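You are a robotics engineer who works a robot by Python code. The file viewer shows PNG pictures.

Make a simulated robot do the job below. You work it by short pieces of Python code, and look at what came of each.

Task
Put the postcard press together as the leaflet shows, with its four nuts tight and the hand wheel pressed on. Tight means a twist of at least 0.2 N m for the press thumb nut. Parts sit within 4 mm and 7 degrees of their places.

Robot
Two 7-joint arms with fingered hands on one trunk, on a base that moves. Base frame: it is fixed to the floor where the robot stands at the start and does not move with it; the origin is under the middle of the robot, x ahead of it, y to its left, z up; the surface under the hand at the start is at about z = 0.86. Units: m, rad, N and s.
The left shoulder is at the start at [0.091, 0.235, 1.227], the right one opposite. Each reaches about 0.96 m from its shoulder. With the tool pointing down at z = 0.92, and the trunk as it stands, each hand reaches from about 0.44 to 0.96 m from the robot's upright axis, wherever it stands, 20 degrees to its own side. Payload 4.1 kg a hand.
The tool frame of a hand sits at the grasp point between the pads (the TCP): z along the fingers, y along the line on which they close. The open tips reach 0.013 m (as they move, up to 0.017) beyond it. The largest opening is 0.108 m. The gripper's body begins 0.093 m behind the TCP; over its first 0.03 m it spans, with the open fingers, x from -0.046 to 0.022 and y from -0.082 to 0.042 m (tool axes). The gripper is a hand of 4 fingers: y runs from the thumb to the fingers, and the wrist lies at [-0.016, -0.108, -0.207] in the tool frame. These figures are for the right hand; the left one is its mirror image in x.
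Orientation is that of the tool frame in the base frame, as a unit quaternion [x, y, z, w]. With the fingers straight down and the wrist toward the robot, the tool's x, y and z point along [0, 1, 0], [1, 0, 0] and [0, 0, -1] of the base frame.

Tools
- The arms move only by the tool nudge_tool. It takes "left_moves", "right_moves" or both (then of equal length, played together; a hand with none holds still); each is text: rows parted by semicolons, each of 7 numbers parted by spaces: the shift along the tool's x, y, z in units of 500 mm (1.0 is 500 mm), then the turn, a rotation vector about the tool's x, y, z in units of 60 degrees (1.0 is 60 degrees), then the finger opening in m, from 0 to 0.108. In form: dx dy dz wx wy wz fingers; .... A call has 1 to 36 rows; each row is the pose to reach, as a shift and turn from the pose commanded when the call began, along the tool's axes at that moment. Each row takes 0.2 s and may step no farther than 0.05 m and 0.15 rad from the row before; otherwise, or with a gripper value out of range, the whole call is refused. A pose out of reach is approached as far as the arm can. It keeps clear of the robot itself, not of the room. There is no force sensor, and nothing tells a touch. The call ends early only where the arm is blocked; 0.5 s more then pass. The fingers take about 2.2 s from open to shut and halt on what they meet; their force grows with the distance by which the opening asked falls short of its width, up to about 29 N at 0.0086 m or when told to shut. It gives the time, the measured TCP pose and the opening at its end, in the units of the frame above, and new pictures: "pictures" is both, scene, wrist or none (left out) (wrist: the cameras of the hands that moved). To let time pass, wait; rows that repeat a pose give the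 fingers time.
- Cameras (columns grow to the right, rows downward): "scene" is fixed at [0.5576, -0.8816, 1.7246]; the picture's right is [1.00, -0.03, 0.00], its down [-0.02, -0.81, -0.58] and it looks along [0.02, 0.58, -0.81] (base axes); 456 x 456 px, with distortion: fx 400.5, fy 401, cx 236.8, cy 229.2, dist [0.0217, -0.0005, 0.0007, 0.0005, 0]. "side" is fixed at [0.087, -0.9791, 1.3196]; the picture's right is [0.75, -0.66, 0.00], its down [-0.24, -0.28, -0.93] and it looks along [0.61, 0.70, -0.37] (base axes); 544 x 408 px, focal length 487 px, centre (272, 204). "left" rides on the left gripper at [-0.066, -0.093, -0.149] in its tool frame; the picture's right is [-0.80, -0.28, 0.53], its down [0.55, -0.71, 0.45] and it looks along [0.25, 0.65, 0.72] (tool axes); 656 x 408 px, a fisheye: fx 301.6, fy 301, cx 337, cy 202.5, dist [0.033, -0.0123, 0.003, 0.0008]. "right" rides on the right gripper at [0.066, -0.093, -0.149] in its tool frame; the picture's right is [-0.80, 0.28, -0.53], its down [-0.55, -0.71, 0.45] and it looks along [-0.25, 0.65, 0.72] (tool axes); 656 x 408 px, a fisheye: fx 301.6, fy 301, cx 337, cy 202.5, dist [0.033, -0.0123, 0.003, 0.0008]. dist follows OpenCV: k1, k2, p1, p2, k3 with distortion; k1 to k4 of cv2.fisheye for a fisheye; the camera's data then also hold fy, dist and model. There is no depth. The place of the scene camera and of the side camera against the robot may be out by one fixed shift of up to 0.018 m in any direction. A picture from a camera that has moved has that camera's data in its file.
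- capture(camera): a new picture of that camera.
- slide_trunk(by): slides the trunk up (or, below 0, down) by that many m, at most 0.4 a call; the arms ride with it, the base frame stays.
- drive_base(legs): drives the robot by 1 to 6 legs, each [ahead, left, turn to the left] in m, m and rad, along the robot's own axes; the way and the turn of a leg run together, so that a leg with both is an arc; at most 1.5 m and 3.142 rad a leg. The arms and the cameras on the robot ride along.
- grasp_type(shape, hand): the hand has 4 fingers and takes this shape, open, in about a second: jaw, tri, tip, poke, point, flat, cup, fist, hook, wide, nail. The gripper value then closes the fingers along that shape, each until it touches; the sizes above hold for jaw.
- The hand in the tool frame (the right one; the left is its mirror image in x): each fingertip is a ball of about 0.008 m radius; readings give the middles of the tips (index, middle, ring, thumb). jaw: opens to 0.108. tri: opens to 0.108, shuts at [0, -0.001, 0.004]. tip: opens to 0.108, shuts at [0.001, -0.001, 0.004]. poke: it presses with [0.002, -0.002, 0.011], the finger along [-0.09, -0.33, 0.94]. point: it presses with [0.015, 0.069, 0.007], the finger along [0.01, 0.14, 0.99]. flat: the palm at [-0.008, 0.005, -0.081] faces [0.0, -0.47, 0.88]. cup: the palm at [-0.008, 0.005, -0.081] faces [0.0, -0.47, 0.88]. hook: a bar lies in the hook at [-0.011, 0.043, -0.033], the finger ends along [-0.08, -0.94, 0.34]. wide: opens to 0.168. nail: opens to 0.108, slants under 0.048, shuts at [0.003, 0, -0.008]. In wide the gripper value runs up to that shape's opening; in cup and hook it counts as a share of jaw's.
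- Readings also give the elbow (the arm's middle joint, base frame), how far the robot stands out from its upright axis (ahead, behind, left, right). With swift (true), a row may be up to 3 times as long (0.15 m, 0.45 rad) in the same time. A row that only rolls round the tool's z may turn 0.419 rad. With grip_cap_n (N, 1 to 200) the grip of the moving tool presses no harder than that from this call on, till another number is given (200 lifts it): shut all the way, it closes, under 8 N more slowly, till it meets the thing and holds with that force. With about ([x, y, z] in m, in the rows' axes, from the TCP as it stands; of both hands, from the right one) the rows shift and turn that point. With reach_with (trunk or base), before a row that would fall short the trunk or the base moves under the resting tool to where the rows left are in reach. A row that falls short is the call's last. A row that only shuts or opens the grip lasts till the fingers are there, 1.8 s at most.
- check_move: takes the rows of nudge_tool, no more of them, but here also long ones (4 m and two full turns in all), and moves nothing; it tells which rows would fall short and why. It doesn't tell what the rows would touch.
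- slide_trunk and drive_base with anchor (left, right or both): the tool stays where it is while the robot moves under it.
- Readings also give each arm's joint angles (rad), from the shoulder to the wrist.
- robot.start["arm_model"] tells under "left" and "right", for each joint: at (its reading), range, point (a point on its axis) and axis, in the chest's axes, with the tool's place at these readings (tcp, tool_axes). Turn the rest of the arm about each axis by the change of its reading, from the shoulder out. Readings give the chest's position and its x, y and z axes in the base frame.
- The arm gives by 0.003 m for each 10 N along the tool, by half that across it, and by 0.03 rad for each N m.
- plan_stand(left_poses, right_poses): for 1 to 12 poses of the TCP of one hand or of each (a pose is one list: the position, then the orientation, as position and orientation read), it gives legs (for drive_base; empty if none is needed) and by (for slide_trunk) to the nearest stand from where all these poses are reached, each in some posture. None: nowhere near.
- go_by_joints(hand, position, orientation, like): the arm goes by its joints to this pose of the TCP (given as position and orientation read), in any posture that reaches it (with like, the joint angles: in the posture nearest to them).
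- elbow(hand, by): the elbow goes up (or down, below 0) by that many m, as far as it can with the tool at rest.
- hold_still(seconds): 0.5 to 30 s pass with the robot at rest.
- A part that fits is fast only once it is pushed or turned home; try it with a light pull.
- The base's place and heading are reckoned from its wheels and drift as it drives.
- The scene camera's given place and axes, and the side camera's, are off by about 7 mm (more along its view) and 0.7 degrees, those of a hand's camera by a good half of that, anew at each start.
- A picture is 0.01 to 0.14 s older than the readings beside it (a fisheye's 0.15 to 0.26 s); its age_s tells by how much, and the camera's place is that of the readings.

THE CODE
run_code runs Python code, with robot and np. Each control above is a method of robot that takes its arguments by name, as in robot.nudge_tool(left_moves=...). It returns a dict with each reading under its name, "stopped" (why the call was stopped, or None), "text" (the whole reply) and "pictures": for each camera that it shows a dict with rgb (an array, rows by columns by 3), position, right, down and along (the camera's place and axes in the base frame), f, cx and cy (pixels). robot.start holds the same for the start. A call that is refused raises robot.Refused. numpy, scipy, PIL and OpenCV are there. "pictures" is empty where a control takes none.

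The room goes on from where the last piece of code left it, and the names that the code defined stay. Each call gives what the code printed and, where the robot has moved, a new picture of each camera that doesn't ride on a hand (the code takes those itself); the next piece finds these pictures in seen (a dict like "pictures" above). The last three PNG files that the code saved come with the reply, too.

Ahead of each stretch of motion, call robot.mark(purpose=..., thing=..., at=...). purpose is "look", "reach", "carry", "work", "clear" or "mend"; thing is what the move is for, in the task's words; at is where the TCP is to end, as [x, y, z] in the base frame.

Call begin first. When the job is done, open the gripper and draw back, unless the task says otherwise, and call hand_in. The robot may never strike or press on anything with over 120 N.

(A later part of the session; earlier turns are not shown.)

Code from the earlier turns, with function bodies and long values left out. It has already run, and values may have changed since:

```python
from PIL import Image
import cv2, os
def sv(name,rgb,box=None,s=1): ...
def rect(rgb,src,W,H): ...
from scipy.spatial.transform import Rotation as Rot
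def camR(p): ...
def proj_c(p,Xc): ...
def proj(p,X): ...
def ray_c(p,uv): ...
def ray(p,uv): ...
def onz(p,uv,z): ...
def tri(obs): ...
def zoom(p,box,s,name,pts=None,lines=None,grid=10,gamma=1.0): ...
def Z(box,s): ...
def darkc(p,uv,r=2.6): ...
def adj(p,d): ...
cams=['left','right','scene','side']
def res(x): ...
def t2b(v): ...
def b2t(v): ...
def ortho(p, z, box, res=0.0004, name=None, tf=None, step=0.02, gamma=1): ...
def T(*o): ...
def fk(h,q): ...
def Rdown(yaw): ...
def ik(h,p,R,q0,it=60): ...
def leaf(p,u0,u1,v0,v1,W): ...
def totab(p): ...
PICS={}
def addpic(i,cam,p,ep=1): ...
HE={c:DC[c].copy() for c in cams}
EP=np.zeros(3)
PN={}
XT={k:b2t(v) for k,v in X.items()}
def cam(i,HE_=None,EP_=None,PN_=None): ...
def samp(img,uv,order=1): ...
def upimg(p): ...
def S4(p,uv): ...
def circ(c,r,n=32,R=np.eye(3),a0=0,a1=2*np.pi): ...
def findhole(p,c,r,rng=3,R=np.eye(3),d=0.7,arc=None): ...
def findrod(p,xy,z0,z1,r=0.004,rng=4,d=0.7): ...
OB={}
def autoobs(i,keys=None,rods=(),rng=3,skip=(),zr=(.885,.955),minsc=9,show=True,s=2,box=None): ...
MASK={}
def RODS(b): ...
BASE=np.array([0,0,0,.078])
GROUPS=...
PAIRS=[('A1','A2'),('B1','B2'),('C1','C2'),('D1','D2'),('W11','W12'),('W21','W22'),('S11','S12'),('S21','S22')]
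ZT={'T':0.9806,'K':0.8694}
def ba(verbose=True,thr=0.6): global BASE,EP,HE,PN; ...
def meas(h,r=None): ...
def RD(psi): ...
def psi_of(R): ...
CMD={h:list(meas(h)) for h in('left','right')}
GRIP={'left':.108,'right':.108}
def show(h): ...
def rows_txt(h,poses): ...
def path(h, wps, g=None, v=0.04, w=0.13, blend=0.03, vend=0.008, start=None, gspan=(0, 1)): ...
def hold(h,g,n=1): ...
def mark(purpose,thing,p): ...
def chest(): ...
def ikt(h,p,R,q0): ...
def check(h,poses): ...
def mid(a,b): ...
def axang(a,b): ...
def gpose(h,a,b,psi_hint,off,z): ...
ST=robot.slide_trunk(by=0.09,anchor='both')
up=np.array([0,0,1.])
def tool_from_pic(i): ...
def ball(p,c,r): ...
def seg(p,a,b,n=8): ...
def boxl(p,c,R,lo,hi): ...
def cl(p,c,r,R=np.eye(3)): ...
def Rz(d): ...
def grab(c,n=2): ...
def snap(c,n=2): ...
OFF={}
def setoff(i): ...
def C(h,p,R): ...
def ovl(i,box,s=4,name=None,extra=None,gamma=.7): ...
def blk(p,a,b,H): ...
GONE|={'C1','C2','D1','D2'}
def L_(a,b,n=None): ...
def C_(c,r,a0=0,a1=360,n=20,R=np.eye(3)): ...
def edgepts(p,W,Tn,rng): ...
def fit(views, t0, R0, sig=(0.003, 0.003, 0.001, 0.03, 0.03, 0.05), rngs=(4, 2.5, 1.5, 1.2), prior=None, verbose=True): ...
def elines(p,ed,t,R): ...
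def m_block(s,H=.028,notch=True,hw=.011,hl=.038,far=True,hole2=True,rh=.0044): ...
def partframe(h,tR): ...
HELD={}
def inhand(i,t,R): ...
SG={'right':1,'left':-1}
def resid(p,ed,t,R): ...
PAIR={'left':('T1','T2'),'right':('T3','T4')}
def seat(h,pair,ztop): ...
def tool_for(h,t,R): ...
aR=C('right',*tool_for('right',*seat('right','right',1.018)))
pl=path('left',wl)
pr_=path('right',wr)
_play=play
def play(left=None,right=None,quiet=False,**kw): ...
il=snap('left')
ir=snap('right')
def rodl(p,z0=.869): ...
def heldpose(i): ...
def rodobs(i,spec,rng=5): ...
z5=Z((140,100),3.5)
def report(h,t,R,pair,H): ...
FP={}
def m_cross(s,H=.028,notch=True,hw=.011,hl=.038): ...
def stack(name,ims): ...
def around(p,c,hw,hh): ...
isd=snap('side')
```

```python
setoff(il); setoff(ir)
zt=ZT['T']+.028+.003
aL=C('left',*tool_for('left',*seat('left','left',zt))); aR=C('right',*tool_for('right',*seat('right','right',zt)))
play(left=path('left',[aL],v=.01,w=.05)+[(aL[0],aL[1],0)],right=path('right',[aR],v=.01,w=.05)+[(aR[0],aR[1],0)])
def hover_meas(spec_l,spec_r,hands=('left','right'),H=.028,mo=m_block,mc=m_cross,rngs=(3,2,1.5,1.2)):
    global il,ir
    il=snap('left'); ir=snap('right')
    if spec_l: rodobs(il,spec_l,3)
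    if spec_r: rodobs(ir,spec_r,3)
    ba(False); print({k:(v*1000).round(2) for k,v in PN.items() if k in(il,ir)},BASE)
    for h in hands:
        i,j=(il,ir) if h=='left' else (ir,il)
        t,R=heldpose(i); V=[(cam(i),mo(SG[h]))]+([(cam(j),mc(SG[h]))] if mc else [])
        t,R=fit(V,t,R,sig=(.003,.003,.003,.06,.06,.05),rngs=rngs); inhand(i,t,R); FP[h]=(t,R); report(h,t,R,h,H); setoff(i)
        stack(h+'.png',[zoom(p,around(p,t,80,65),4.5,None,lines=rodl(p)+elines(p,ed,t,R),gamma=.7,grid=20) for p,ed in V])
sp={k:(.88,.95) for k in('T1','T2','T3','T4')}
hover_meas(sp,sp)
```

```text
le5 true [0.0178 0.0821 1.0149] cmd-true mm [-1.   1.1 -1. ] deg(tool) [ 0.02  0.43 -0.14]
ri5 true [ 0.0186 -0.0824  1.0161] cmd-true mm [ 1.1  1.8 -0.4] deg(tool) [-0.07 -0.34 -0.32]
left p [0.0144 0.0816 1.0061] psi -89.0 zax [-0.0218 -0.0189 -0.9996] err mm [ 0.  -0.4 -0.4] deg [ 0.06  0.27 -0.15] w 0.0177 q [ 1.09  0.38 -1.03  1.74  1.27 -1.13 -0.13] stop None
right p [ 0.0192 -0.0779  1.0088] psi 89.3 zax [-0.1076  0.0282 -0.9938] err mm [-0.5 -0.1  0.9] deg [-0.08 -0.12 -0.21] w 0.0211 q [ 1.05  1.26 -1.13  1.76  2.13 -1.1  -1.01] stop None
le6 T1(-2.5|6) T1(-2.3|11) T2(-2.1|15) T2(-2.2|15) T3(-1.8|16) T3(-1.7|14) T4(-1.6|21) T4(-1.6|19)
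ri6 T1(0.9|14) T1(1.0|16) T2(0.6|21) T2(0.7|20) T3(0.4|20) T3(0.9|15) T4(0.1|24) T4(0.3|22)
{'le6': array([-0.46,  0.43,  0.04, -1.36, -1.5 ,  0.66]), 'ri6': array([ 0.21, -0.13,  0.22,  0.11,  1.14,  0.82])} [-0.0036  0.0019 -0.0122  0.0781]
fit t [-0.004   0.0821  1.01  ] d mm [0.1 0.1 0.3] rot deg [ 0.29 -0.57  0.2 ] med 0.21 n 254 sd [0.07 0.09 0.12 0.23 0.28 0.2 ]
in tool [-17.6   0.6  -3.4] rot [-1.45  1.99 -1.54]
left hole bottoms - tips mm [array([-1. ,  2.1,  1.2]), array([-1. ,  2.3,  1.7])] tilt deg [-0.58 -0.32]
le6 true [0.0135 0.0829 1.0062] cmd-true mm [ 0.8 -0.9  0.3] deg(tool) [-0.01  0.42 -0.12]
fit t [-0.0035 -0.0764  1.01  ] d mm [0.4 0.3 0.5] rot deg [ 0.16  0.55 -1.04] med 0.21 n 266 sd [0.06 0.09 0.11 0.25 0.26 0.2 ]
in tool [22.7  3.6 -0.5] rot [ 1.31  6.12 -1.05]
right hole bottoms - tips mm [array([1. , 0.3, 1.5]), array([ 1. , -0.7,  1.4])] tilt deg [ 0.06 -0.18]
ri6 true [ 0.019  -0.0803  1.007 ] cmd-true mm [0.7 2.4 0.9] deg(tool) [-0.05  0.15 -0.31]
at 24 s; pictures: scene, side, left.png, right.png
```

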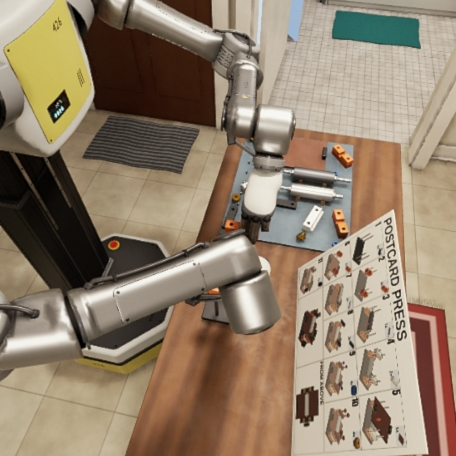

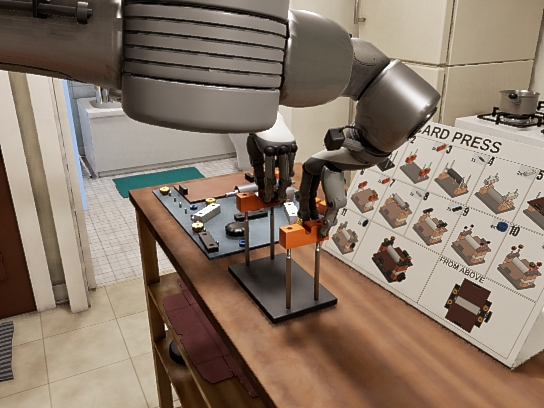

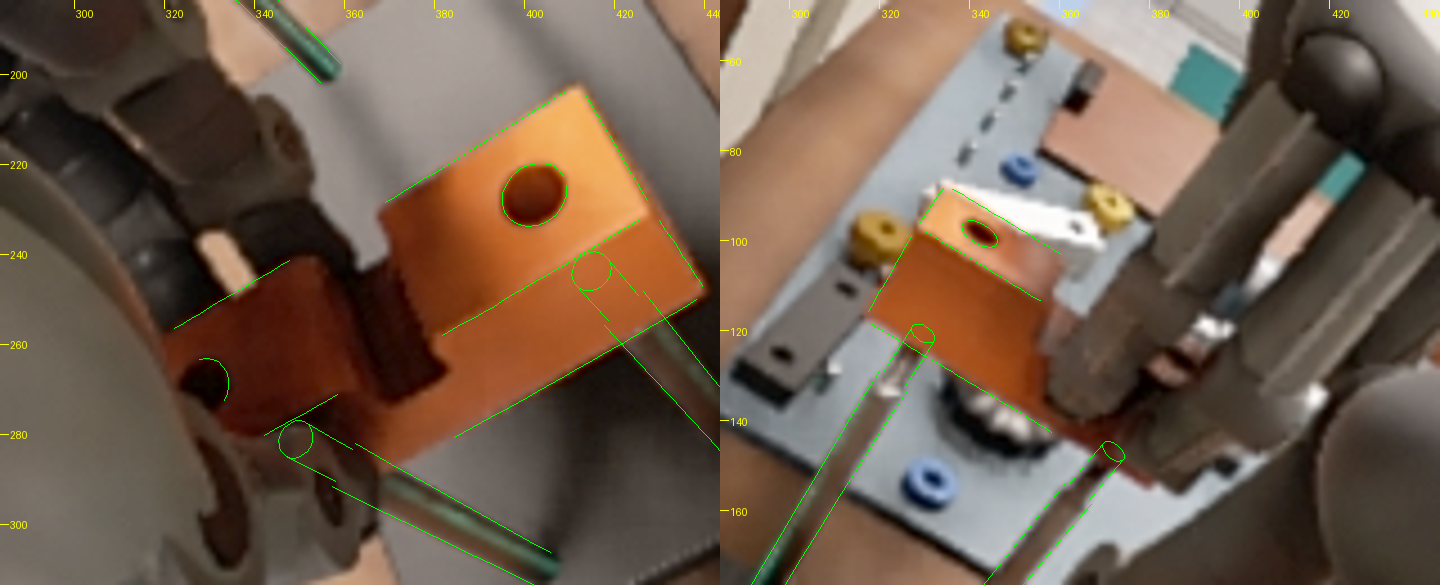

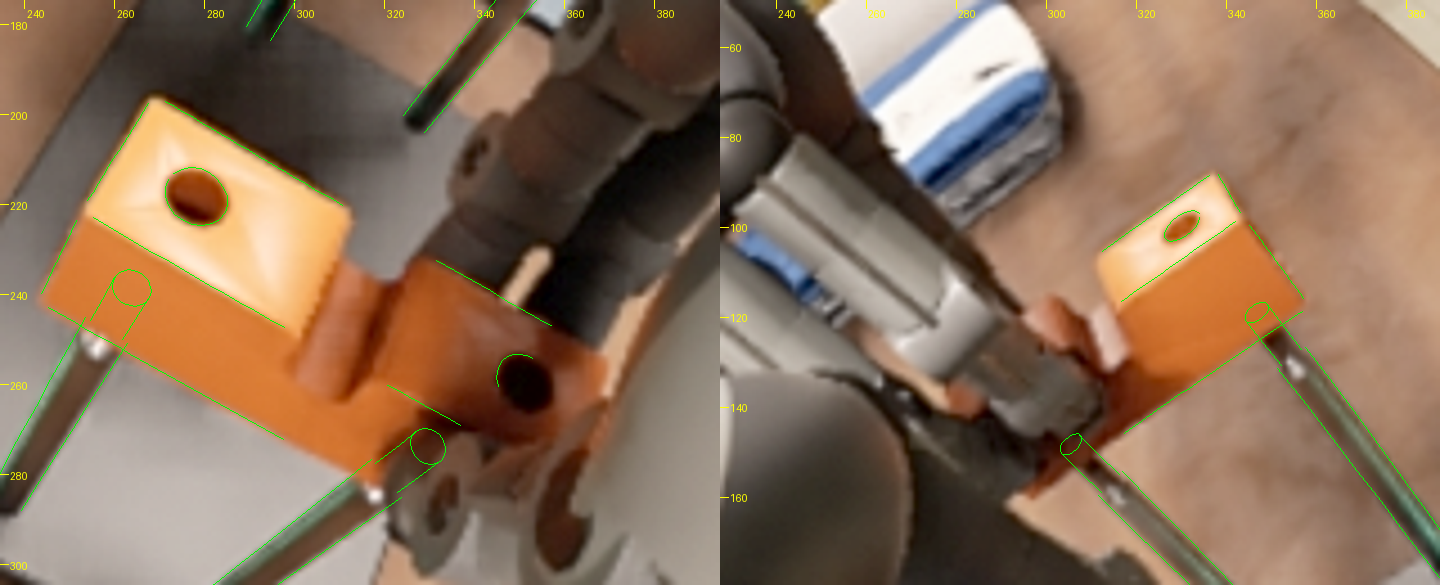

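```python
PL=np.array([.0595,.091,.8685])
def plate(b,pl):
    c,s_=np.cos(b[2]),np.sin(b[2]); R=np.array([[c,-s_],[s_,c]])
    K={k:np.r_[R@np.array([sx*pl[0],sy*pl[1]])+b[:2],pl[2]] for k,sx,sy in(('K1',-1,1),('K2',1,1),('K3',-1,-1),('K4',1,-1))}
    return K
EDG={'En':('K1','K3'),'Ef':('K2','K4'),'El':('K1','K2'),'Er':('K3','K4')}
def maskhand(i):
    h=PICS[i]['cam']; p=cam(i); m=np.zeros(p['rgb'].shape[:2],np.uint8)
    if h not in CMD: return m
    if h=='left': poly=[(0,180),(85,210),(230,125),(275,130),(330,165),(365,235),(375,300),(345,335),(290,345),(215,300),(140,408),(0,408)]
    else: poly=[(656,175),(600,200),(460,125),(420,128),(345,165),(312,235),(305,300),(335,335),(420,335),(470,280),(545,370),(560,408),(656,408)]
    cv2.fillPoly(m,[np.array(poly)],1)
    if 'tips' not in PICS[i] or PICS[i]['tips'][0,1]>.035: m|=MASK[h]
    return m
def hull(m,p,W,dil=3):
    u=proj(p,W); mm=np.zeros_like(m); cv2.fillConvexPoly(mm,cv2.convexHull(u.round().astype(np.int32)),1); m|=cv2.dilate(mm,np.ones((2*dil+1,2*dil+1),np.uint8))
def corners(t,R,lo,hi): return t+np.array([[x,y,z] for x in(lo[0],hi[0]) for y in(lo[1],hi[1]) for z in(lo[2],hi[2])])@R.T
def plateobs(i,occ=(),rng=3,use=EDG):
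    p=cam(i); K=plate(BASE,PL); m=maskhand(i); out=[]
    for W in occ: hull(m,p,W)
    for k in('T1','T2','T3','T4'): hull(m,p,corners(XT[k],np.eye(3),[-.003,-.003,-.111],[.003,.003,0]),2)
    for e in use:
        a,b=EDG[e]; W,Tn=L_(K[a]+(K[b]-K[a])*.03,K[b]+(K[a]-K[b])*.03,60); u0=proj(p,W); ui=u0.round().astype(int)
        vis=(ui[:,0]>3)&(ui[:,0]<m.shape[1]-3)&(ui[:,1]>3)&(ui[:,1]<m.shape[0]-3)
        if p.get('model')=='fisheye': vis&=np.hypot(u0[:,0]-p['cx'],u0[:,1]-p['cy'])<335
        vis[vis]&=m[ui[vis,1],ui[vis,0]]==0
        if vis.sum()<8: continue
        u,n,ok,g=edgepts(p,W,Tn,rng); d=((u-u0)*n).sum(1); idx=np.where(vis&ok)[0]
        for j,part in enumerate(np.array_split(idx,2 if len(idx)>=20 else 1)):
            if len(part)<6: continue
            md=np.median(d[part]); inl=np.abs(d[part]-md)<.5
            if inl.mean()<.7: continue
            c=part[len(part)//2]; OB[i,e+str(j)]=('edge',u0[c]+md*n[c],.25); out.append('%s(%.1f)'%(e,md))
    print(i,*out)
SIGP=(.0006,.0022)
def ba(verbose=True,thr=0.7):
    global HE,EP,PN,BASE,PL
    pics=[i for i in PICS if any(k[0]==i for k in OB)]
    pn=[i for i in pics if PICS[i]['cam'] in('left','right')]
    nm=sorted({k[1] for k,v in OB.items() if v[0]=='pt' and k[1][0] not in 'TK'})
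    x0=np.r_[np.concatenate([HE[c] for c in cams]),EP,BASE,ZT['T'],PL,np.concatenate([PN.get(i,np.zeros(6)) for i in pn]),np.concatenate([XT[k] for k in nm])]
    o1=35; o2=o1+6*len(pn); byp={i:[(k[1],v,ray_c(PICS[i]['p'],v[1])[0]) for k,v in OB.items() if k[0]==i] for i in pics}
    def un(x):
        he={c:x[6*j:6*j+6] for j,c in enumerate(cams)}; pp={i:x[o1+6*j:o1+6*j+6] for j,i in enumerate(pn)}
        XX=dict(zip(nm,x[o2:].reshape(-1,3)))
        for k,v in RODS(x[27:31]).items(): XX[k]=np.r_[v,x[31]]
        XX.update(plate(x[27:31],x[32:35]))
        return he,x[24:27],pp,XX
    def rp(i,he,ep,pp,XX):
        p=cam(i,he,ep,pp); Rc=camR(p); r=[]; pts=[(k,v) for k,v,d in byp[i] if v[0]=='pt']
        if pts: r+=list(((proj(p,np.array([XX[k] for k,v in pts]))-np.array([v[1] for k,v in pts]))/np.array([v[2] for k,v in pts])[:,None]).ravel())
        for k,v,dc in byp[i]:
            if v[0]=='pt': continue
            d=Rc@dc
            if v[0]=='rod':
                w=XX[k[:2]][:2]-p['position'][:2]; r.append((w[0]*d[1]-w[1]*d[0])/np.hypot(*w)*p['f']/v[2])
            else:
                a,b=EDG[k[:2]]; A=XX[a]-p['position']; B=XX[b]-p['position']; n=np.array([A[1]*B[2]-A[2]*B[1],A[2]*B[0]-A[0]*B[2],A[0]*B[1]-A[1]*B[0]]); r.append(d@n/np.sqrt(n@n)*p['f']/v[2])
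        return r
    def pri(x,he,ep,pp,XX):
        r=[]
        for j,c in enumerate(cams):
            st,sr=(0.0025,0.005) if j<2 else (0.012,0.008); r+=list(he[c][:3]/st)+list(he[c][3:]/sr)
        r+=list(ep/[.005,.005,.01])
        for i in pn: r+=list(pp[i][:3]/SIGP[0])+list(pp[i][3:]/SIGP[1])
        for g in GROUPS:
            zz=np.array([XX[k][2] for k in g if k in XX]); r+=list((zz-zz.mean())/0.0001)
        for a,b in PAIRS: r.append((np.linalg.norm(XX[a]-XX[b])-0.052)/0.0001)
        return r
    def f(x):
        a=un(x); return np.array(sum([rp(i,*a) for i in pics],[])+pri(x,*a))
    a=un(x0); lens=[len(rp(i,*a)) for i in pics]; off=np.r_[0,np.cumsum(lens)]
    def jac(x):
        f0=f(x); J=np.zeros((len(f0),len(x)))
        for j in range(len(x)):
            xx=x.copy(); xx[j]+=1e-6; a=un(xx)
            if j<24: dep=[i for i in pics if PICS[i]['cam']==cams[j//6]]
            elif j<27: dep=[i for i in pics if PICS[i]['ep']==0]
            elif j<o1: dep=[i for i in pics if any(k[0] in 'TKE' for k,v,d in byp[i])]
            elif j<o2: dep=[pn[(j-o1)//6]]
            else: dep=[i for i in pics if (i,nm[(j-o2)//3]) in OB]
            for i in dep:
                n=pics.index(i); J[off[n]:off[n+1],j]=(np.array(rp(i,*a))-f0[off[n]:off[n+1]])/1e-6
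            J[off[-1]:,j]=(np.array(pri(xx,*a))-f0[off[-1]:])/1e-6
        return J
    x=x0; J=jac(x)
    for it in range(12):
        r=f(x); w=np.ones(len(r)); w[:off[-1]]=1/np.sqrt(1+(r[:off[-1]]/2)**2)**(1 if it>0 else .3)
        dx=-np.linalg.solve((J*w[:,None]**2).T@J+1e-3*np.eye(len(x)),(J*w[:,None]**2).T@r); x=x+dx
        if np.abs(dx).max()<1e-5: break
    cov=np.linalg.inv((J*w[:,None]**2).T@J+1e-3*np.eye(len(x))); sd=np.sqrt(np.diag(cov))
    HE,EP,PN_,XX=un(x); PN.update(PN_); XT.update(XX); BASE=x[27:31]; ZT['T']=x[31]; PL=x[32:35]
    if verbose:
        r=f(x); print('rms',np.sqrt((r[:off[-1]]**2).mean()).round(2),'BASE',BASE,'ztip',x[31].round(4),'plate',PL)
        for j,c in enumerate(cams[:2]): print(c,HE[c])
        print('z',np.round([XT[g[0]][2] for g in GROUPS],4),'PN rms',np.sqrt((np.array([PN[i] for i in pn])**2).mean(0))*1000)
        for n,i in enumerate(pics):
            keys=sum([[k,k] for k,v,d in byp[i] if v[0]=='pt'],[])+[k for k,v,d in byp[i] if v[0]!='pt']
            for k,e in zip(keys,r[off[n]:off[n+1]]):
                if abs(e)>2.5: print(' out',i,k,round(e,1),end=';')
        print()
occ6=[corners(*FP[h],[-.038,-.011,-.028],[.038,.011,0]) for h in FP]
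for i in('ri0','ri1','ri2','le1','sc0','si0'): plateobs(i,rng=2)
for i in('le5','ri5'): plateobs(i,[o+[0.002,0,.008] for o in occ6],rng=2.5)
for i in('le6','ri6'): plateobs(i,occ6,rng=2.5)
autoobs('le6',keys=['R4','S22'],rng=3); autoobs('ri6',keys=['S22','S21','R4','N3'],rng=3)
for k in [k for k in OB if k[1][0]=='F']: del OB[k]
ba(); print({k:(v*1000).round(2) for k,v in PN.items() if k in('le5','ri5',il,ir)})
def refit(hands=('left','right'),H=.028,mo=m_block,mc=m_cross,rngs=(3,2,1.5,1.2),sig=(.003,.003,.003,.06,.06,.05),pair=None):
    for h in hands:
        i,j=(il,ir) if h=='left' else (ir,il)
        t,R=heldpose(i); V=[(cam(i),mo(SG[h]))]+([(cam(j),mc(SG[h]))] if mc else [])
        t,R=fit(V,t,R,sig=sig,rngs=rngs); inhand(i,t,R); FP[h]=(t,R); report(h,t,R,pair or h,H); setoff(i)
        stack(h+'.png',[zoom(p,around(p,t,80,65),4.5,None,lines=rodl(p)+elines(p,ed,t,R),gamma=.7,grid=20) for p,ed in V])
refit()
```

```text
ri0 En(0.5) En(0.5) Ef(1.1) Ef(0.9) El(-0.4) El(-0.5)
ri1 En(0.7) En(0.8) Ef(1.5) Ef(1.4) El(0.1) Er(0.0) Er(0.3)
ri2 En(0.6) En(0.6) Ef(1.0) Ef(0.9) El(-0.6) El(-0.5)
le1 En(0.5) Ef(1.1) Ef(1.1) El(-0.2) El(0.1)
sc0 En(-0.4) En(-0.5) Ef(-0.5) Ef(-0.5) El(0.7) El(0.8) Er(-0.3) Er(-0.3)
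si0 En(0.2) En(0.3) Ef(0.5) Ef(0.5) El(0.6) El(0.6) Er(-0.3) Er(-0.1)
le5 En(-0.5) En(1.0) Ef(0.9) El(-0.1) El(0.2) Er(-0.9) Er(-0.8)
ri5 En(-0.4) En(1.2) Ef(-0.2) El(1.4) El(1.6) Er(-0.1) Er(0.3)
le6 En(1.0) Ef(0.4) El(0.5) El(0.7) Er(-0.3) Er(-0.2)
ri6 En(-0.5) En(-0.5) El(0.5) El(0.9) Er(-0.9) Er(-0.5)
le6 R4(1.1,-0.0|17) S22(0.7,-0.2|11)
ri6 S22(-0.5,0.2|12) S21(-0.1,0.4|12) R4(-0.5,0.4|16) N3(-0.1,0.3|12)
rms 0.74 BASE [-0.0035  0.0017 -0.0115  0.0781] ztip 0.9803 plate [0.0596 0.0914 0.8698]
left [-0.0022 -0.0024  0.0031  0.0045  0.0066  0.0143]
right [-0.0052 -0.0012 -0.0032 -0.0043  0.0005  0.0041]
z [0.892  0.8852 0.876  0.8804 0.8723] PN rms [0.4866 0.3289 0.5636 1.0097 1.4503 0.8334]
 out ri0 K3 2.5; out ri0 El0 3.3; out ri0 El1 3.6; out ri1 El0 3.0; out ri2 El0 2.6; out le5 K2 -3.4; out le5 K2 3.3; out le5 T1r0 2.5; out le5 En1 -4.4; out ri5 K4 2.8; out ri5 En1 -5.0; out ri5 Ef0 3.9; out le6 En1 -4.9;
{'le5': array([ 0.1 , -0.41,  0.01,  0.79, -1.24, -0.64]), 'ri5': array([-0.16,  0.08,  0.01, -1.69, -0.67,  0.54]), 'le6': array([-0.89,  0.27, -0.27,  0.25, -2.98,  1.44]), 'ri6': array([ 0.36, -0.22,  0.2 ,  1.26,  1.9 ,  0.62])}
fit t [-0.0038  0.0816  1.0104] d mm [-0.1 -0.2 -0.4] rot deg [ 0.09 -0.24  0.14] med 0.2 n 253 sd [0.07 0.09 0.12 0.23 0.27 0.2 ]
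in tool [-17.7   0.8  -3. ] rot [-1.54  2.23 -1.4 ]
left hole bottoms - tips mm [array([-0.7,  1.8,  1.6]), array([-0.7,  2.1,  2.4])] tilt deg [-0.88 -0.3 ]
le6 true [0.0138 0.0826 1.007 ] cmd-true mm [ 0.5 -0.5 -0.5] deg(tool) [ 0.1   0.36 -0.16]
fit t [-0.0031 -0.0768  1.0106] d mm [ 0.4 -0.7  0.3] rot deg [0.12 0.2  0.11] med 0.21 n 268 sd [0.06 0.1  0.12 0.25 0.28 0.22]
in tool [22.4  3.  -0.9] rot [ 1.2   5.92 -0.94]
right hole bottoms - tips mm [array([1.2, 0.3, 2.4]), array([ 1.2, -0.6,  2.2])] tilt deg [ 0.24 -0.37]
ri6 true [ 0.0191 -0.08    1.0072] cmd-true mm [0.6 2.1 0.6] deg(tool) [ 0.03  0.17 -0.28]
at 24 s; pictures: left.png, right.png
```

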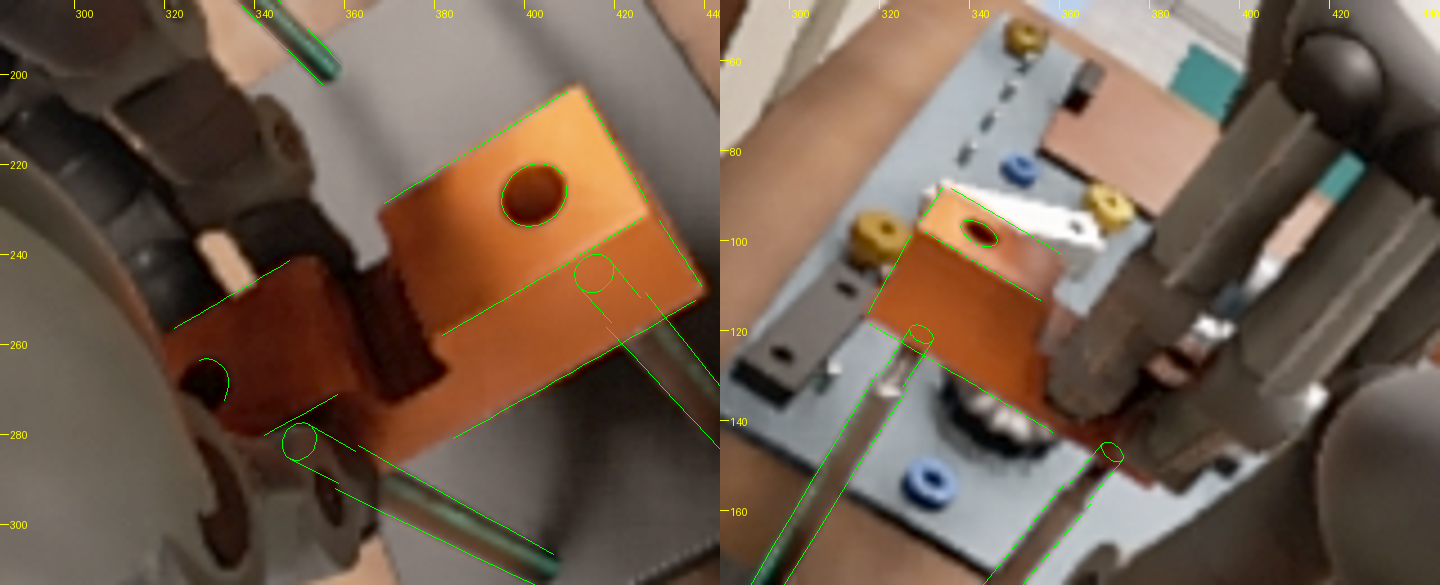

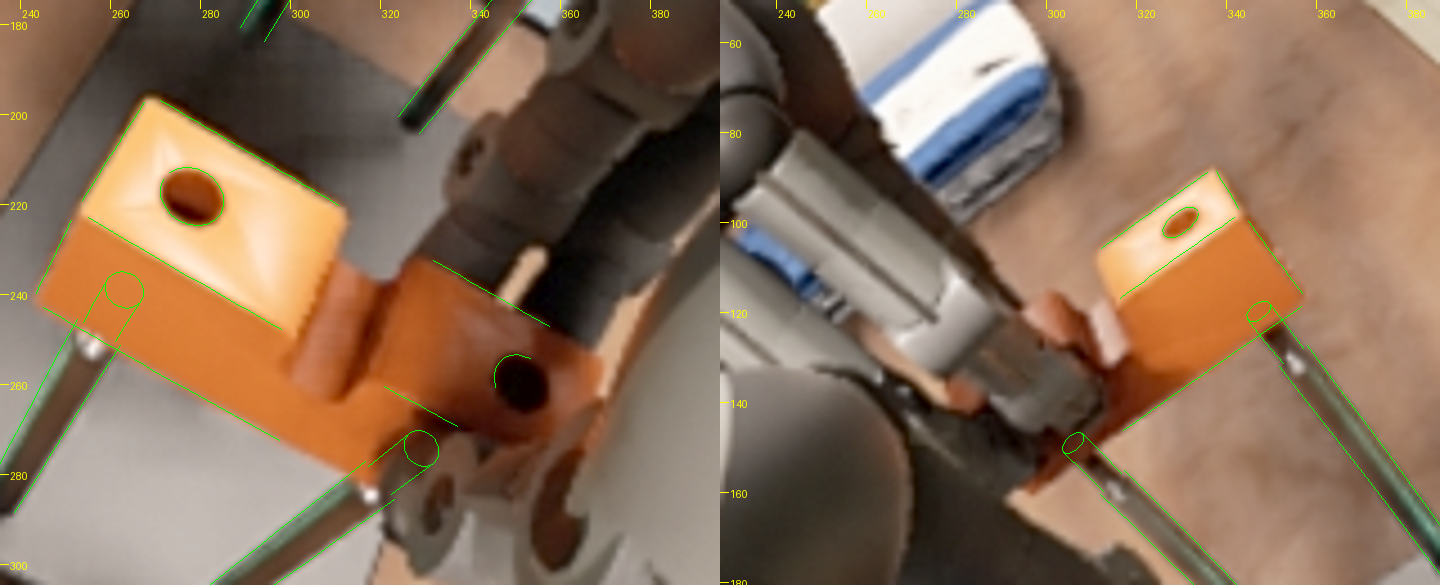

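```python
for k,v in list(OB.items()):
    if v[0]=='edge': OB[k]=(v[0],v[1],.6)
ba(False); refit()
zt=ZT['T']+.028+.0015
aL=C('left',*tool_for('left',*seat('left','left',zt))); aR=C('right',*tool_for('right',*seat('right','right',zt)))
print((aL[0]-CMD['left'][0])*1000,(aR[0]-CMD['right'][0])*1000)
play(left=[(aL[0],aL[1],0)],right=[(aR[0],aR[1],0)])
def pair_snap(spl=sp,spr=sp,occ=(),kl=('R4','S22'),kr=('S22','S21','R4','N3'),pl=True):
    global il,ir
    il=snap('left'); ir=snap('right')
    for i,s_,ks in((il,spl,kl),(ir,spr,kr)):
        if s_: rodobs(i,s_,3)
        ks=[k for k in ks if k not in GONE]
        if ks: autoobs(i,keys=ks,rng=3)
        if pl:
            plateobs(i,occ,2.5)
            for k,v in list(OB.items()):
                if v[0]=='edge': OB[k]=(v[0],v[1],.6)
    ba(False); print({k:(v*1000).round(2) for k,v in PN.items() if k in(il,ir)},BASE)
pair_snap(occ=occ6); refit()
```

```text
fit t [-0.0038  0.0818  1.0103] d mm [-0.   0.1  0.2] rot deg [-0.04  0.09 -0.04] med 0.22 n 255 sd [0.07 0.09 0.12 0.23 0.27 0.2 ]
in tool [-17.7   0.6  -3.2] rot [-1.49  2.13 -1.44]
left hole bottoms - tips mm [array([-0.9,  1.9,  1.7]), array([-0.9,  2.1,  2.5])] tilt deg [-0.81 -0.31]
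le6 true [0.0138 0.0826 1.0067] cmd-true mm [ 0.5 -0.6 -0.2] deg(tool) [ 0.05  0.33 -0.19]
fit t [-0.0032 -0.0766  1.0104] d mm [-0.1  0.3 -0.2] rot deg [-0.03 -0.21 -0.1 ] med 0.21 n 267 sd [0.06 0.1  0.12 0.25 0.27 0.22]
in tool [22.5  3.3 -0.7] rot [ 1.22  6.14 -1.03]
right hole bottoms - tips mm [array([1.2, 0.4, 2.2]), array([ 1.2, -0.6,  2.2])] tilt deg [ 0.03 -0.34]
ri6 true [ 0.0191 -0.0801  1.0072] cmd-true mm [0.6 2.2 0.6] deg(tool) [ 0.02  0.17 -0.31]
[ 1.2058 -1.9406 -0.8458] [-1.1686  0.6859 -0.6455]
left p [0.0149 0.0786 1.0066] psi -89.1 zax [-0.034  -0.0183 -0.9993] err mm [-0.7 -1.5  1. ] deg [ 0.39  0.15 -0.06] w 0.0173 q [ 1.09  0.38 -1.03  1.73  1.28 -1.13 -0.14] stop None
right p [ 0.0177 -0.0779  1.008 ] psi 90.3 zax [-0.1079  0.0273 -0.9938] err mm [-0.8 -0.7  0.8] deg [ 0.32 -0.1  -0.26] w 0.0211 q [ 1.05  1.25 -1.13  1.75  2.14 -1.11 -1.03] stop None
le7 T1(0.2|8) T1(-0.1|11) T2(-0.2|15) T2(-0.1|15) T3(-0.5|17) T3(-0.5|13) T4(-0.3|21) T4(-0.2|20)
le7 R4(0.5,0.3|18) S22(0.6,0.1|11)
le7 En(0.7) Ef(0.3) El(0.3) El(0.6) Er(0.1) Er(0.3)
ri7 T1(0.5|12) T1(0.4|15) T2(0.4|20) T2(0.4|20) T3(0.2|20) T3(0.4|15) T4(0.3|23) T4(0.4|22)
ri7 S22(-0.3,-0.0|11) S21(-0.5,-0.1|12) R4(-0.6,-0.2|16) N3(-0.6,0.1|12)
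ri7 En(-0.8) El(-0.1) El(0.2) Er(-0.6) Er(-0.2)
{'le7': array([-0.01, -0.05,  0.16,  0.  , -0.94, -0.22]), 'ri7': array([ 0.08,  0.04, -0.1 , -0.18,  1.09,  0.78])} [-0.0035  0.0018 -0.0122  0.0781]
fit t [-0.0034  0.0793  1.0102] d mm [ 0.1 -0.1 -0.1] rot deg [-0.06  0.   -0.  ] med 0.22 n 253 sd [0.07 0.09 0.13 0.23 0.29 0.21]
in tool [-17.6   0.7  -3.1] rot [-1.44  2.13 -1.44]
left hole bottoms - tips mm [array([-0.8, -0.6,  1.8]), array([-0.8, -0.4,  2. ])] tilt deg [-0.15 -0.21]
le7 true [0.0141 0.0802 1.0065] cmd-true mm [ 1.4 -0.1 -0.8] deg(tool) [-0.21  0.17 -0.01]
fit t [-0.0042 -0.0768  1.0104] d mm [0. 0. 0.] rot deg [-0.19  0.38  0.31] med 0.21 n 266 sd [0.06 0.1  0.12 0.25 0.28 0.22]
in tool [22.5  3.3 -0.7] rot [ 1.43  5.75 -0.74]
right hole bottoms - tips mm [array([ 0. , -0.5,  2.3]), array([ 0. , -0.3,  1.9])] tilt deg [ 0.46 -0.14]
ri7 true [ 0.0181 -0.0799  1.0071] cmd-true mm [0.4 2.7 0.1] deg(tool) [ 0.36  0.1  -0.43]
at 25 s; pictures: scene, side, left.png, right.png
```

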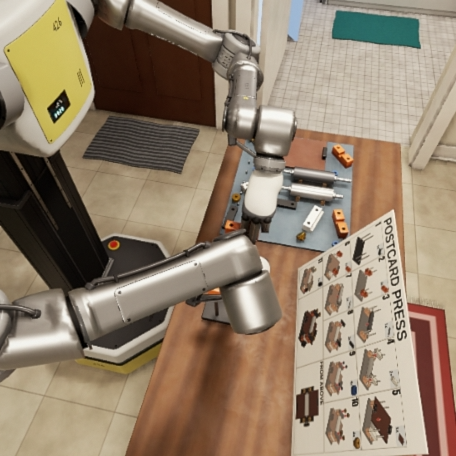

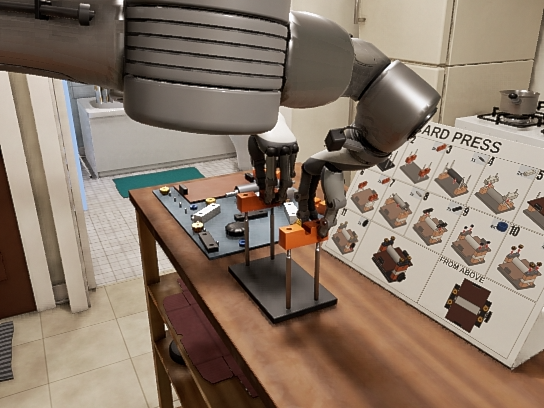

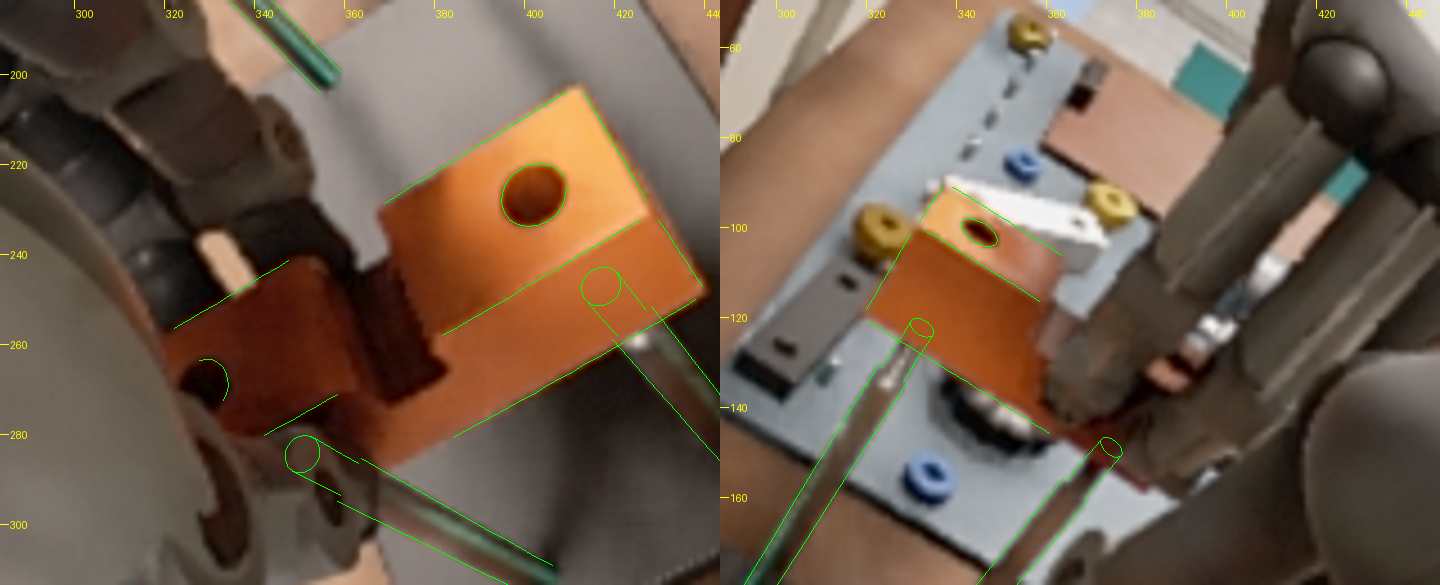

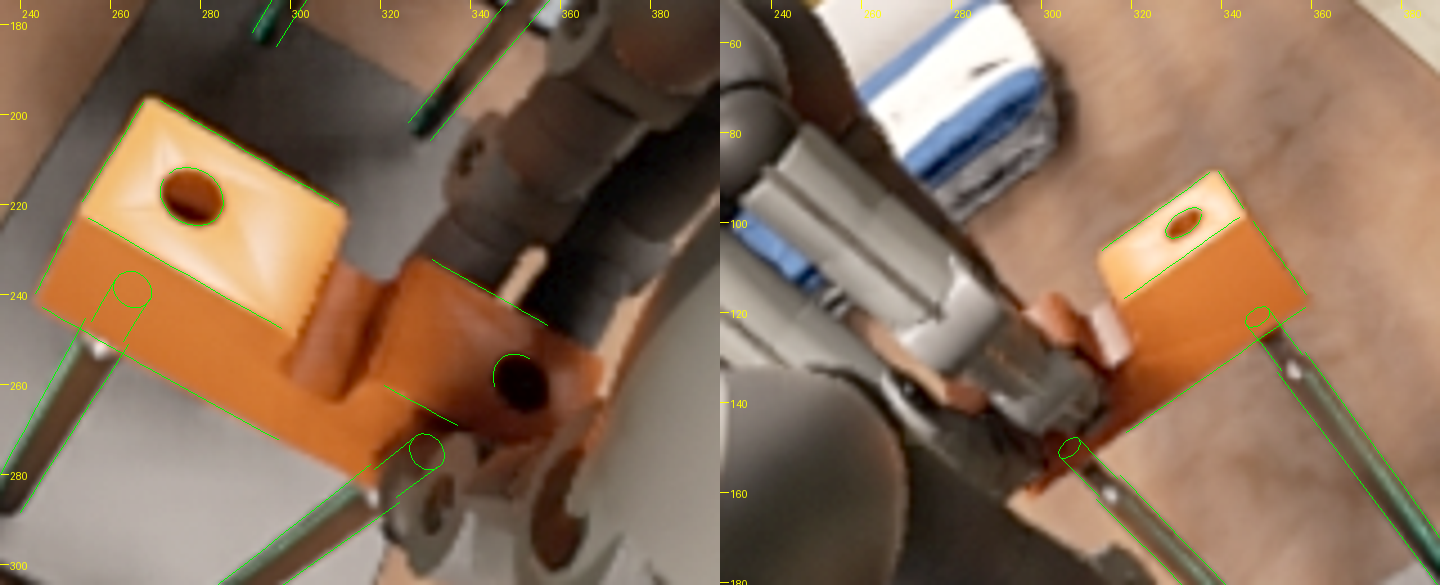

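```python
def aim(h,pair,zt): return C(h,*tool_for(h,*seat(h,pair,zt)))
def line(h,tgt,step=.004,g=None):
    p0,R0=CMD[h]; p1,R1=tgt; n=max(1,int(np.ceil(np.linalg.norm(p1-p0)/step))); rv=Rot.from_matrix(R0.T@R1).as_rotvec()
    return [(p0+(p1-p0)*t,R0@Rot.from_rotvec(rv*t).as_matrix(),GRIP[h] if g is None else g) for t in np.arange(1,n+1)/n]
def down(h,pair,zs): return [(*aim(h,pair,z),GRIP[h]) for z in zs]
z0=ZT['T']+.028
play(left=down('left','left',z0+np.array([.001,-.002,-.005,-.008])),right=down('right','right',z0+np.array([.001,-.002,-.005,-.008])))
pair_snap(spl={k:(.88,.94) for k in sp},spr={k:(.88,.94) for k in sp},occ=[o-up*.009 for o in occ6]); refit()
```

```text
left p [0.0159 0.0794 0.997 ] psi -89.5 zax [-0.0406 -0.0311 -0.9987] err mm [-0.5 -1.2  1.3] deg [-0.15  0.36 -0.33] w 0.0177 q [ 1.08  0.37 -1.03  1.71  1.29 -1.12 -0.17] stop None
right p [ 0.0194 -0.0778  0.9977] psi 90.2 zax [-0.1067  0.0174 -0.9941] err mm [ 1.1 -1.   0.4] deg [-0.12  0.29 -0.18] w 0.0211 q [ 1.04  1.24 -1.13  1.75  2.12 -1.1  -1.03] stop None
le8 T1(-1.3|11) T1(-1.0|7) T2(-1.3|15) T2(-1.4|16) T3(-1.0|17) T3(-1.1|13) T4(-1.1|22) T4(-1.1|20)
le8 R4(0.3,-1.2|17) S22(-0.0,-1.1|10)
le8 En(0.3) Ef(-0.3) El(-0.8) El(-0.5) Er(-0.2) Er(-0.2)
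ri8 T1(0.2|10) T1(0.2|12) T2(0.2|20) T2(0.2|18) T3(0.1|24) T3(0.1|22) T4(0.1|25) T4(0.1|24)
ri8 S22(-0.0,-0.2|11) S21(-0.2,-0.0|13) R4(-0.0,-0.1|15) N3(-0.2,-0.2|13)
ri8 En(-0.6) El(0.2) El(0.8) Er(-0.2) Er(0.7)
{'le8': array([-0.26,  0.29, -0.39, -1.66, -1.08, -0.73]), 'ri8': array([-0.04,  0.1 ,  0.04, -0.3 ,  0.26,  0.7 ])} [-0.0036  0.0018 -0.0119  0.0781]
fit t [-0.0024  0.0797  1.0013] d mm [0.  0.5 0.7] rot deg [ 0.32  1.24 -0.69] med 0.2 n 256 sd [0.06 0.08 0.11 0.23 0.26 0.19]
in tool [-17.6   0.2  -3.8] rot [-1.77  0.88 -2.1 ]
left hole bottoms - tips mm [array([-0.4,  0.2, -6.4]), array([-0.5, -0.7, -7.7])] tilt deg [ 1.44 -0.07]
le8 true [0.0151 0.0799 0.9968] cmd-true mm [ 1.3  0.7 -1.1] deg(tool) [ 0.03  0.38 -0.33]
fit t [-0.0043 -0.0753  1.0006] d mm [ 0.   0.1 -0.4] rot deg [-0.02 -0.4  -0.24] med 0.2 n 268 sd [0.06 0.09 0.12 0.25 0.28 0.21]
in tool [22.5  3.4 -0.4] rot [ 1.44  6.15 -0.98]
right hole bottoms - tips mm [array([ 0.1,  0.9, -7.8]), array([ 0.1,  0.8, -7.8])] tilt deg [0.01 0.39]
ri8 true [ 0.018  -0.0786  0.9977] cmd-true mm [ 0.3  1.8 -0.4] deg(tool) [-0.02 -0.31 -0.27]
at 26 s; pictures: scene, side, left.png, right.png
```

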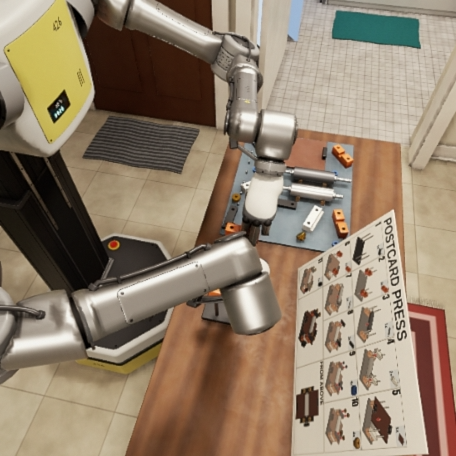

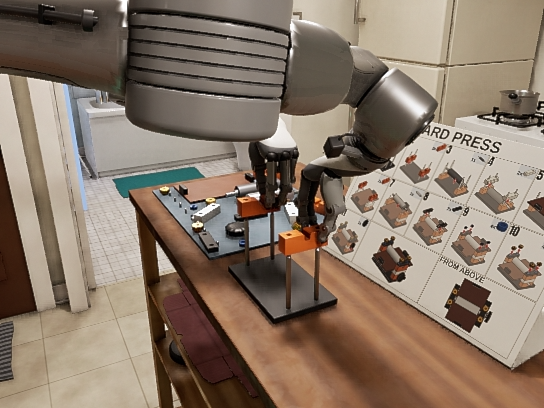

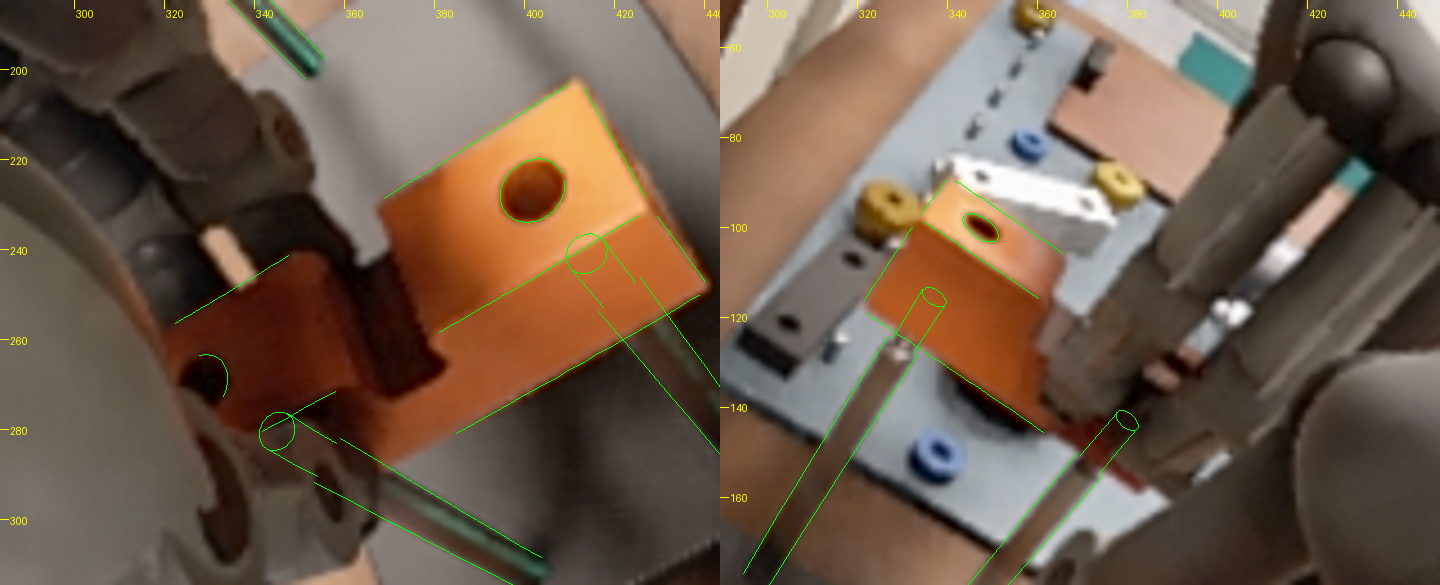

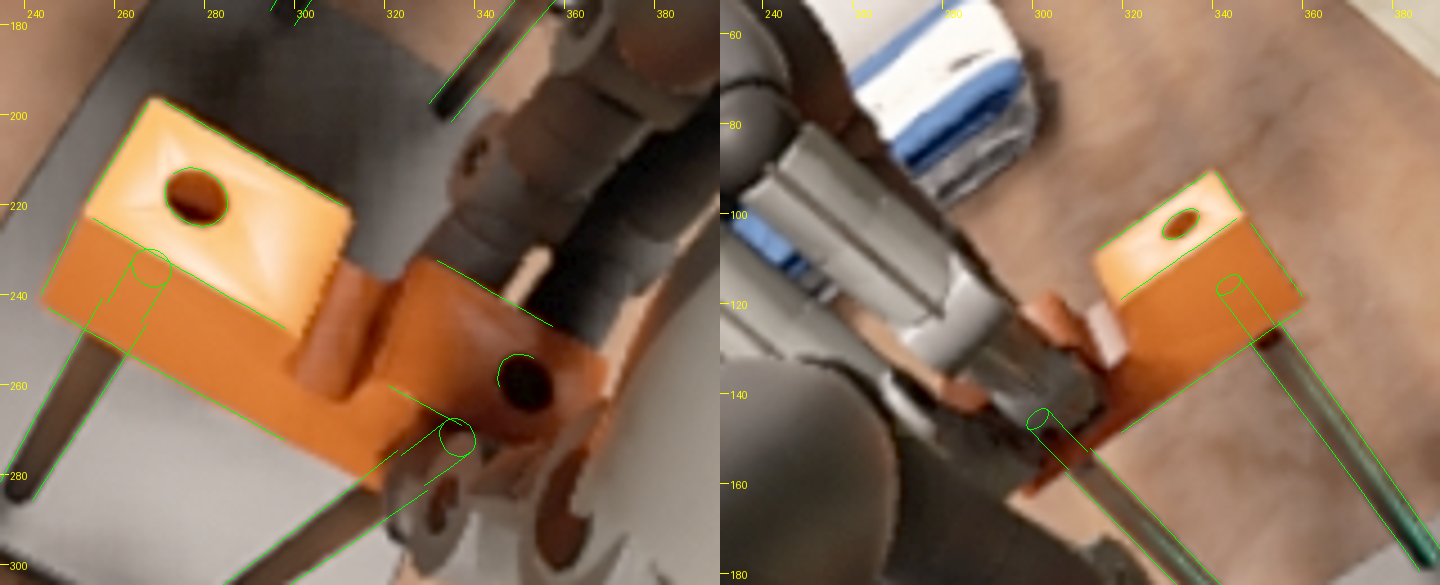

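```python
def occs(H=.028,hands=('left','right')):
    o=[]
    for h in hands:
        p,R=CMD[h]; tp=p-OFF[h][0]; tR=R@OFF[h][1].T; ht,hR=HELD[h]; o.append(corners(tp+tR@ht,tR@hR,[-.038,-.017,-H],[.038,.017,0]))
    return o
zs=z0-np.array([.011,.014,.017,.020,.024,.028])
play(left=down('left','left',zs),right=down('right','right',zs))
s2={k:(.875,.925) for k in sp}
pair_snap(spl=s2,spr=s2,occ=occs()); refit()
```

```text
left p [0.0156 0.0802 0.9762] psi -88.3 zax [-0.0119 -0.0318 -0.9994] err mm [-0.6 -1.   1.1] deg [-0.09  0.2  -0.05] w 0.0192 q [ 1.04  0.37 -1.06  1.72  1.21 -1.09 -0.15] stop None
right p [ 0.0176 -0.0785  0.9767] psi 90.3 zax [-0.102   0.028  -0.9944] err mm [-0.5 -0.8 -0.3] deg [ 0.11  0.03 -0.15] w 0.0211 q [ 1.    1.22 -1.13  1.73  2.11 -1.08 -1.06] stop None
le9 T1(-0.2|12) T1(-0.3|13) T2(0.0|13) T2(-0.0|13) T3(-0.0|19) T3(-0.1|15) T4(0.0|21) T4(0.0|19)
le9 R4(0.7,0.3|16)
le9 En(0.9) El(0.4) El(0.7) Er(0.2) Er(0.3)
ri9 T1(0.9|11) T1(0.8|11) T2(0.8|20) T2(0.7|18) T3(1.1|20) T3(1.3|18) T4(1.1|24) T4(1.1|23)
ri9 S22(-0.3,-0.1|12) S21(-0.8,-0.2|12) R4(-0.9,-0.2|16) N3(-0.6,-0.0|14)
ri9 En(-1.3) En(0.1) El(-0.2) El(-0.1) Er(-0.7) Er(-0.5)
{'le9': array([-0.24,  0.  ,  0.14,  0.99,  0.01,  0.82]), 'ri9': array([ 0.49,  0.17, -0.15,  0.02,  1.22, -0.98])} [-0.0037  0.0018 -0.0122  0.0781]
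fit t [-0.0031  0.0797  0.9803] d mm [ 0.  -0.4  0.3] rot deg [ 1.28 -1.3   0.53] med 0.29 n 254 sd [0.07 0.09 0.12 0.23 0.28 0.2 ]
in tool [-17.6   0.6  -4.1] rot [-3.03  2.2  -1.58]
left hole bottoms - tips mm [array([  0.3,   0.1, -28.8]), array([  0.3,   0.7, -27.4])] tilt deg [-1.52 -1.27]
le9 true [0.0144 0.0807 0.976 ] cmd-true mm [ 1.9  0.5 -0.9] deg(tool) [ 0.05  0.15 -0.19]
fit t [-0.0046 -0.0768  0.9804] d mm [-0.  -0.2  0.6] rot deg [ 0.53 -0.4  -0.39] med 0.2 n 261 sd [0.07 0.09 0.11 0.25 0.27 0.2 ]
in tool [22.5  3.3 -1. ] rot [ 0.89  6.55 -1.33]
right hole bottoms - tips mm [array([  0.2,   0.1, -28.3]), array([  0.2,  -0.3, -27.8])] tilt deg [-0.48 -0.71]
ri9 true [ 0.0177 -0.0799  0.9769] cmd-true mm [0.4 2.1 0.1] deg(tool) [ 0.17 -0.23 -0.31]
at 28 s; pictures: scene, side, left.png, right.png
```

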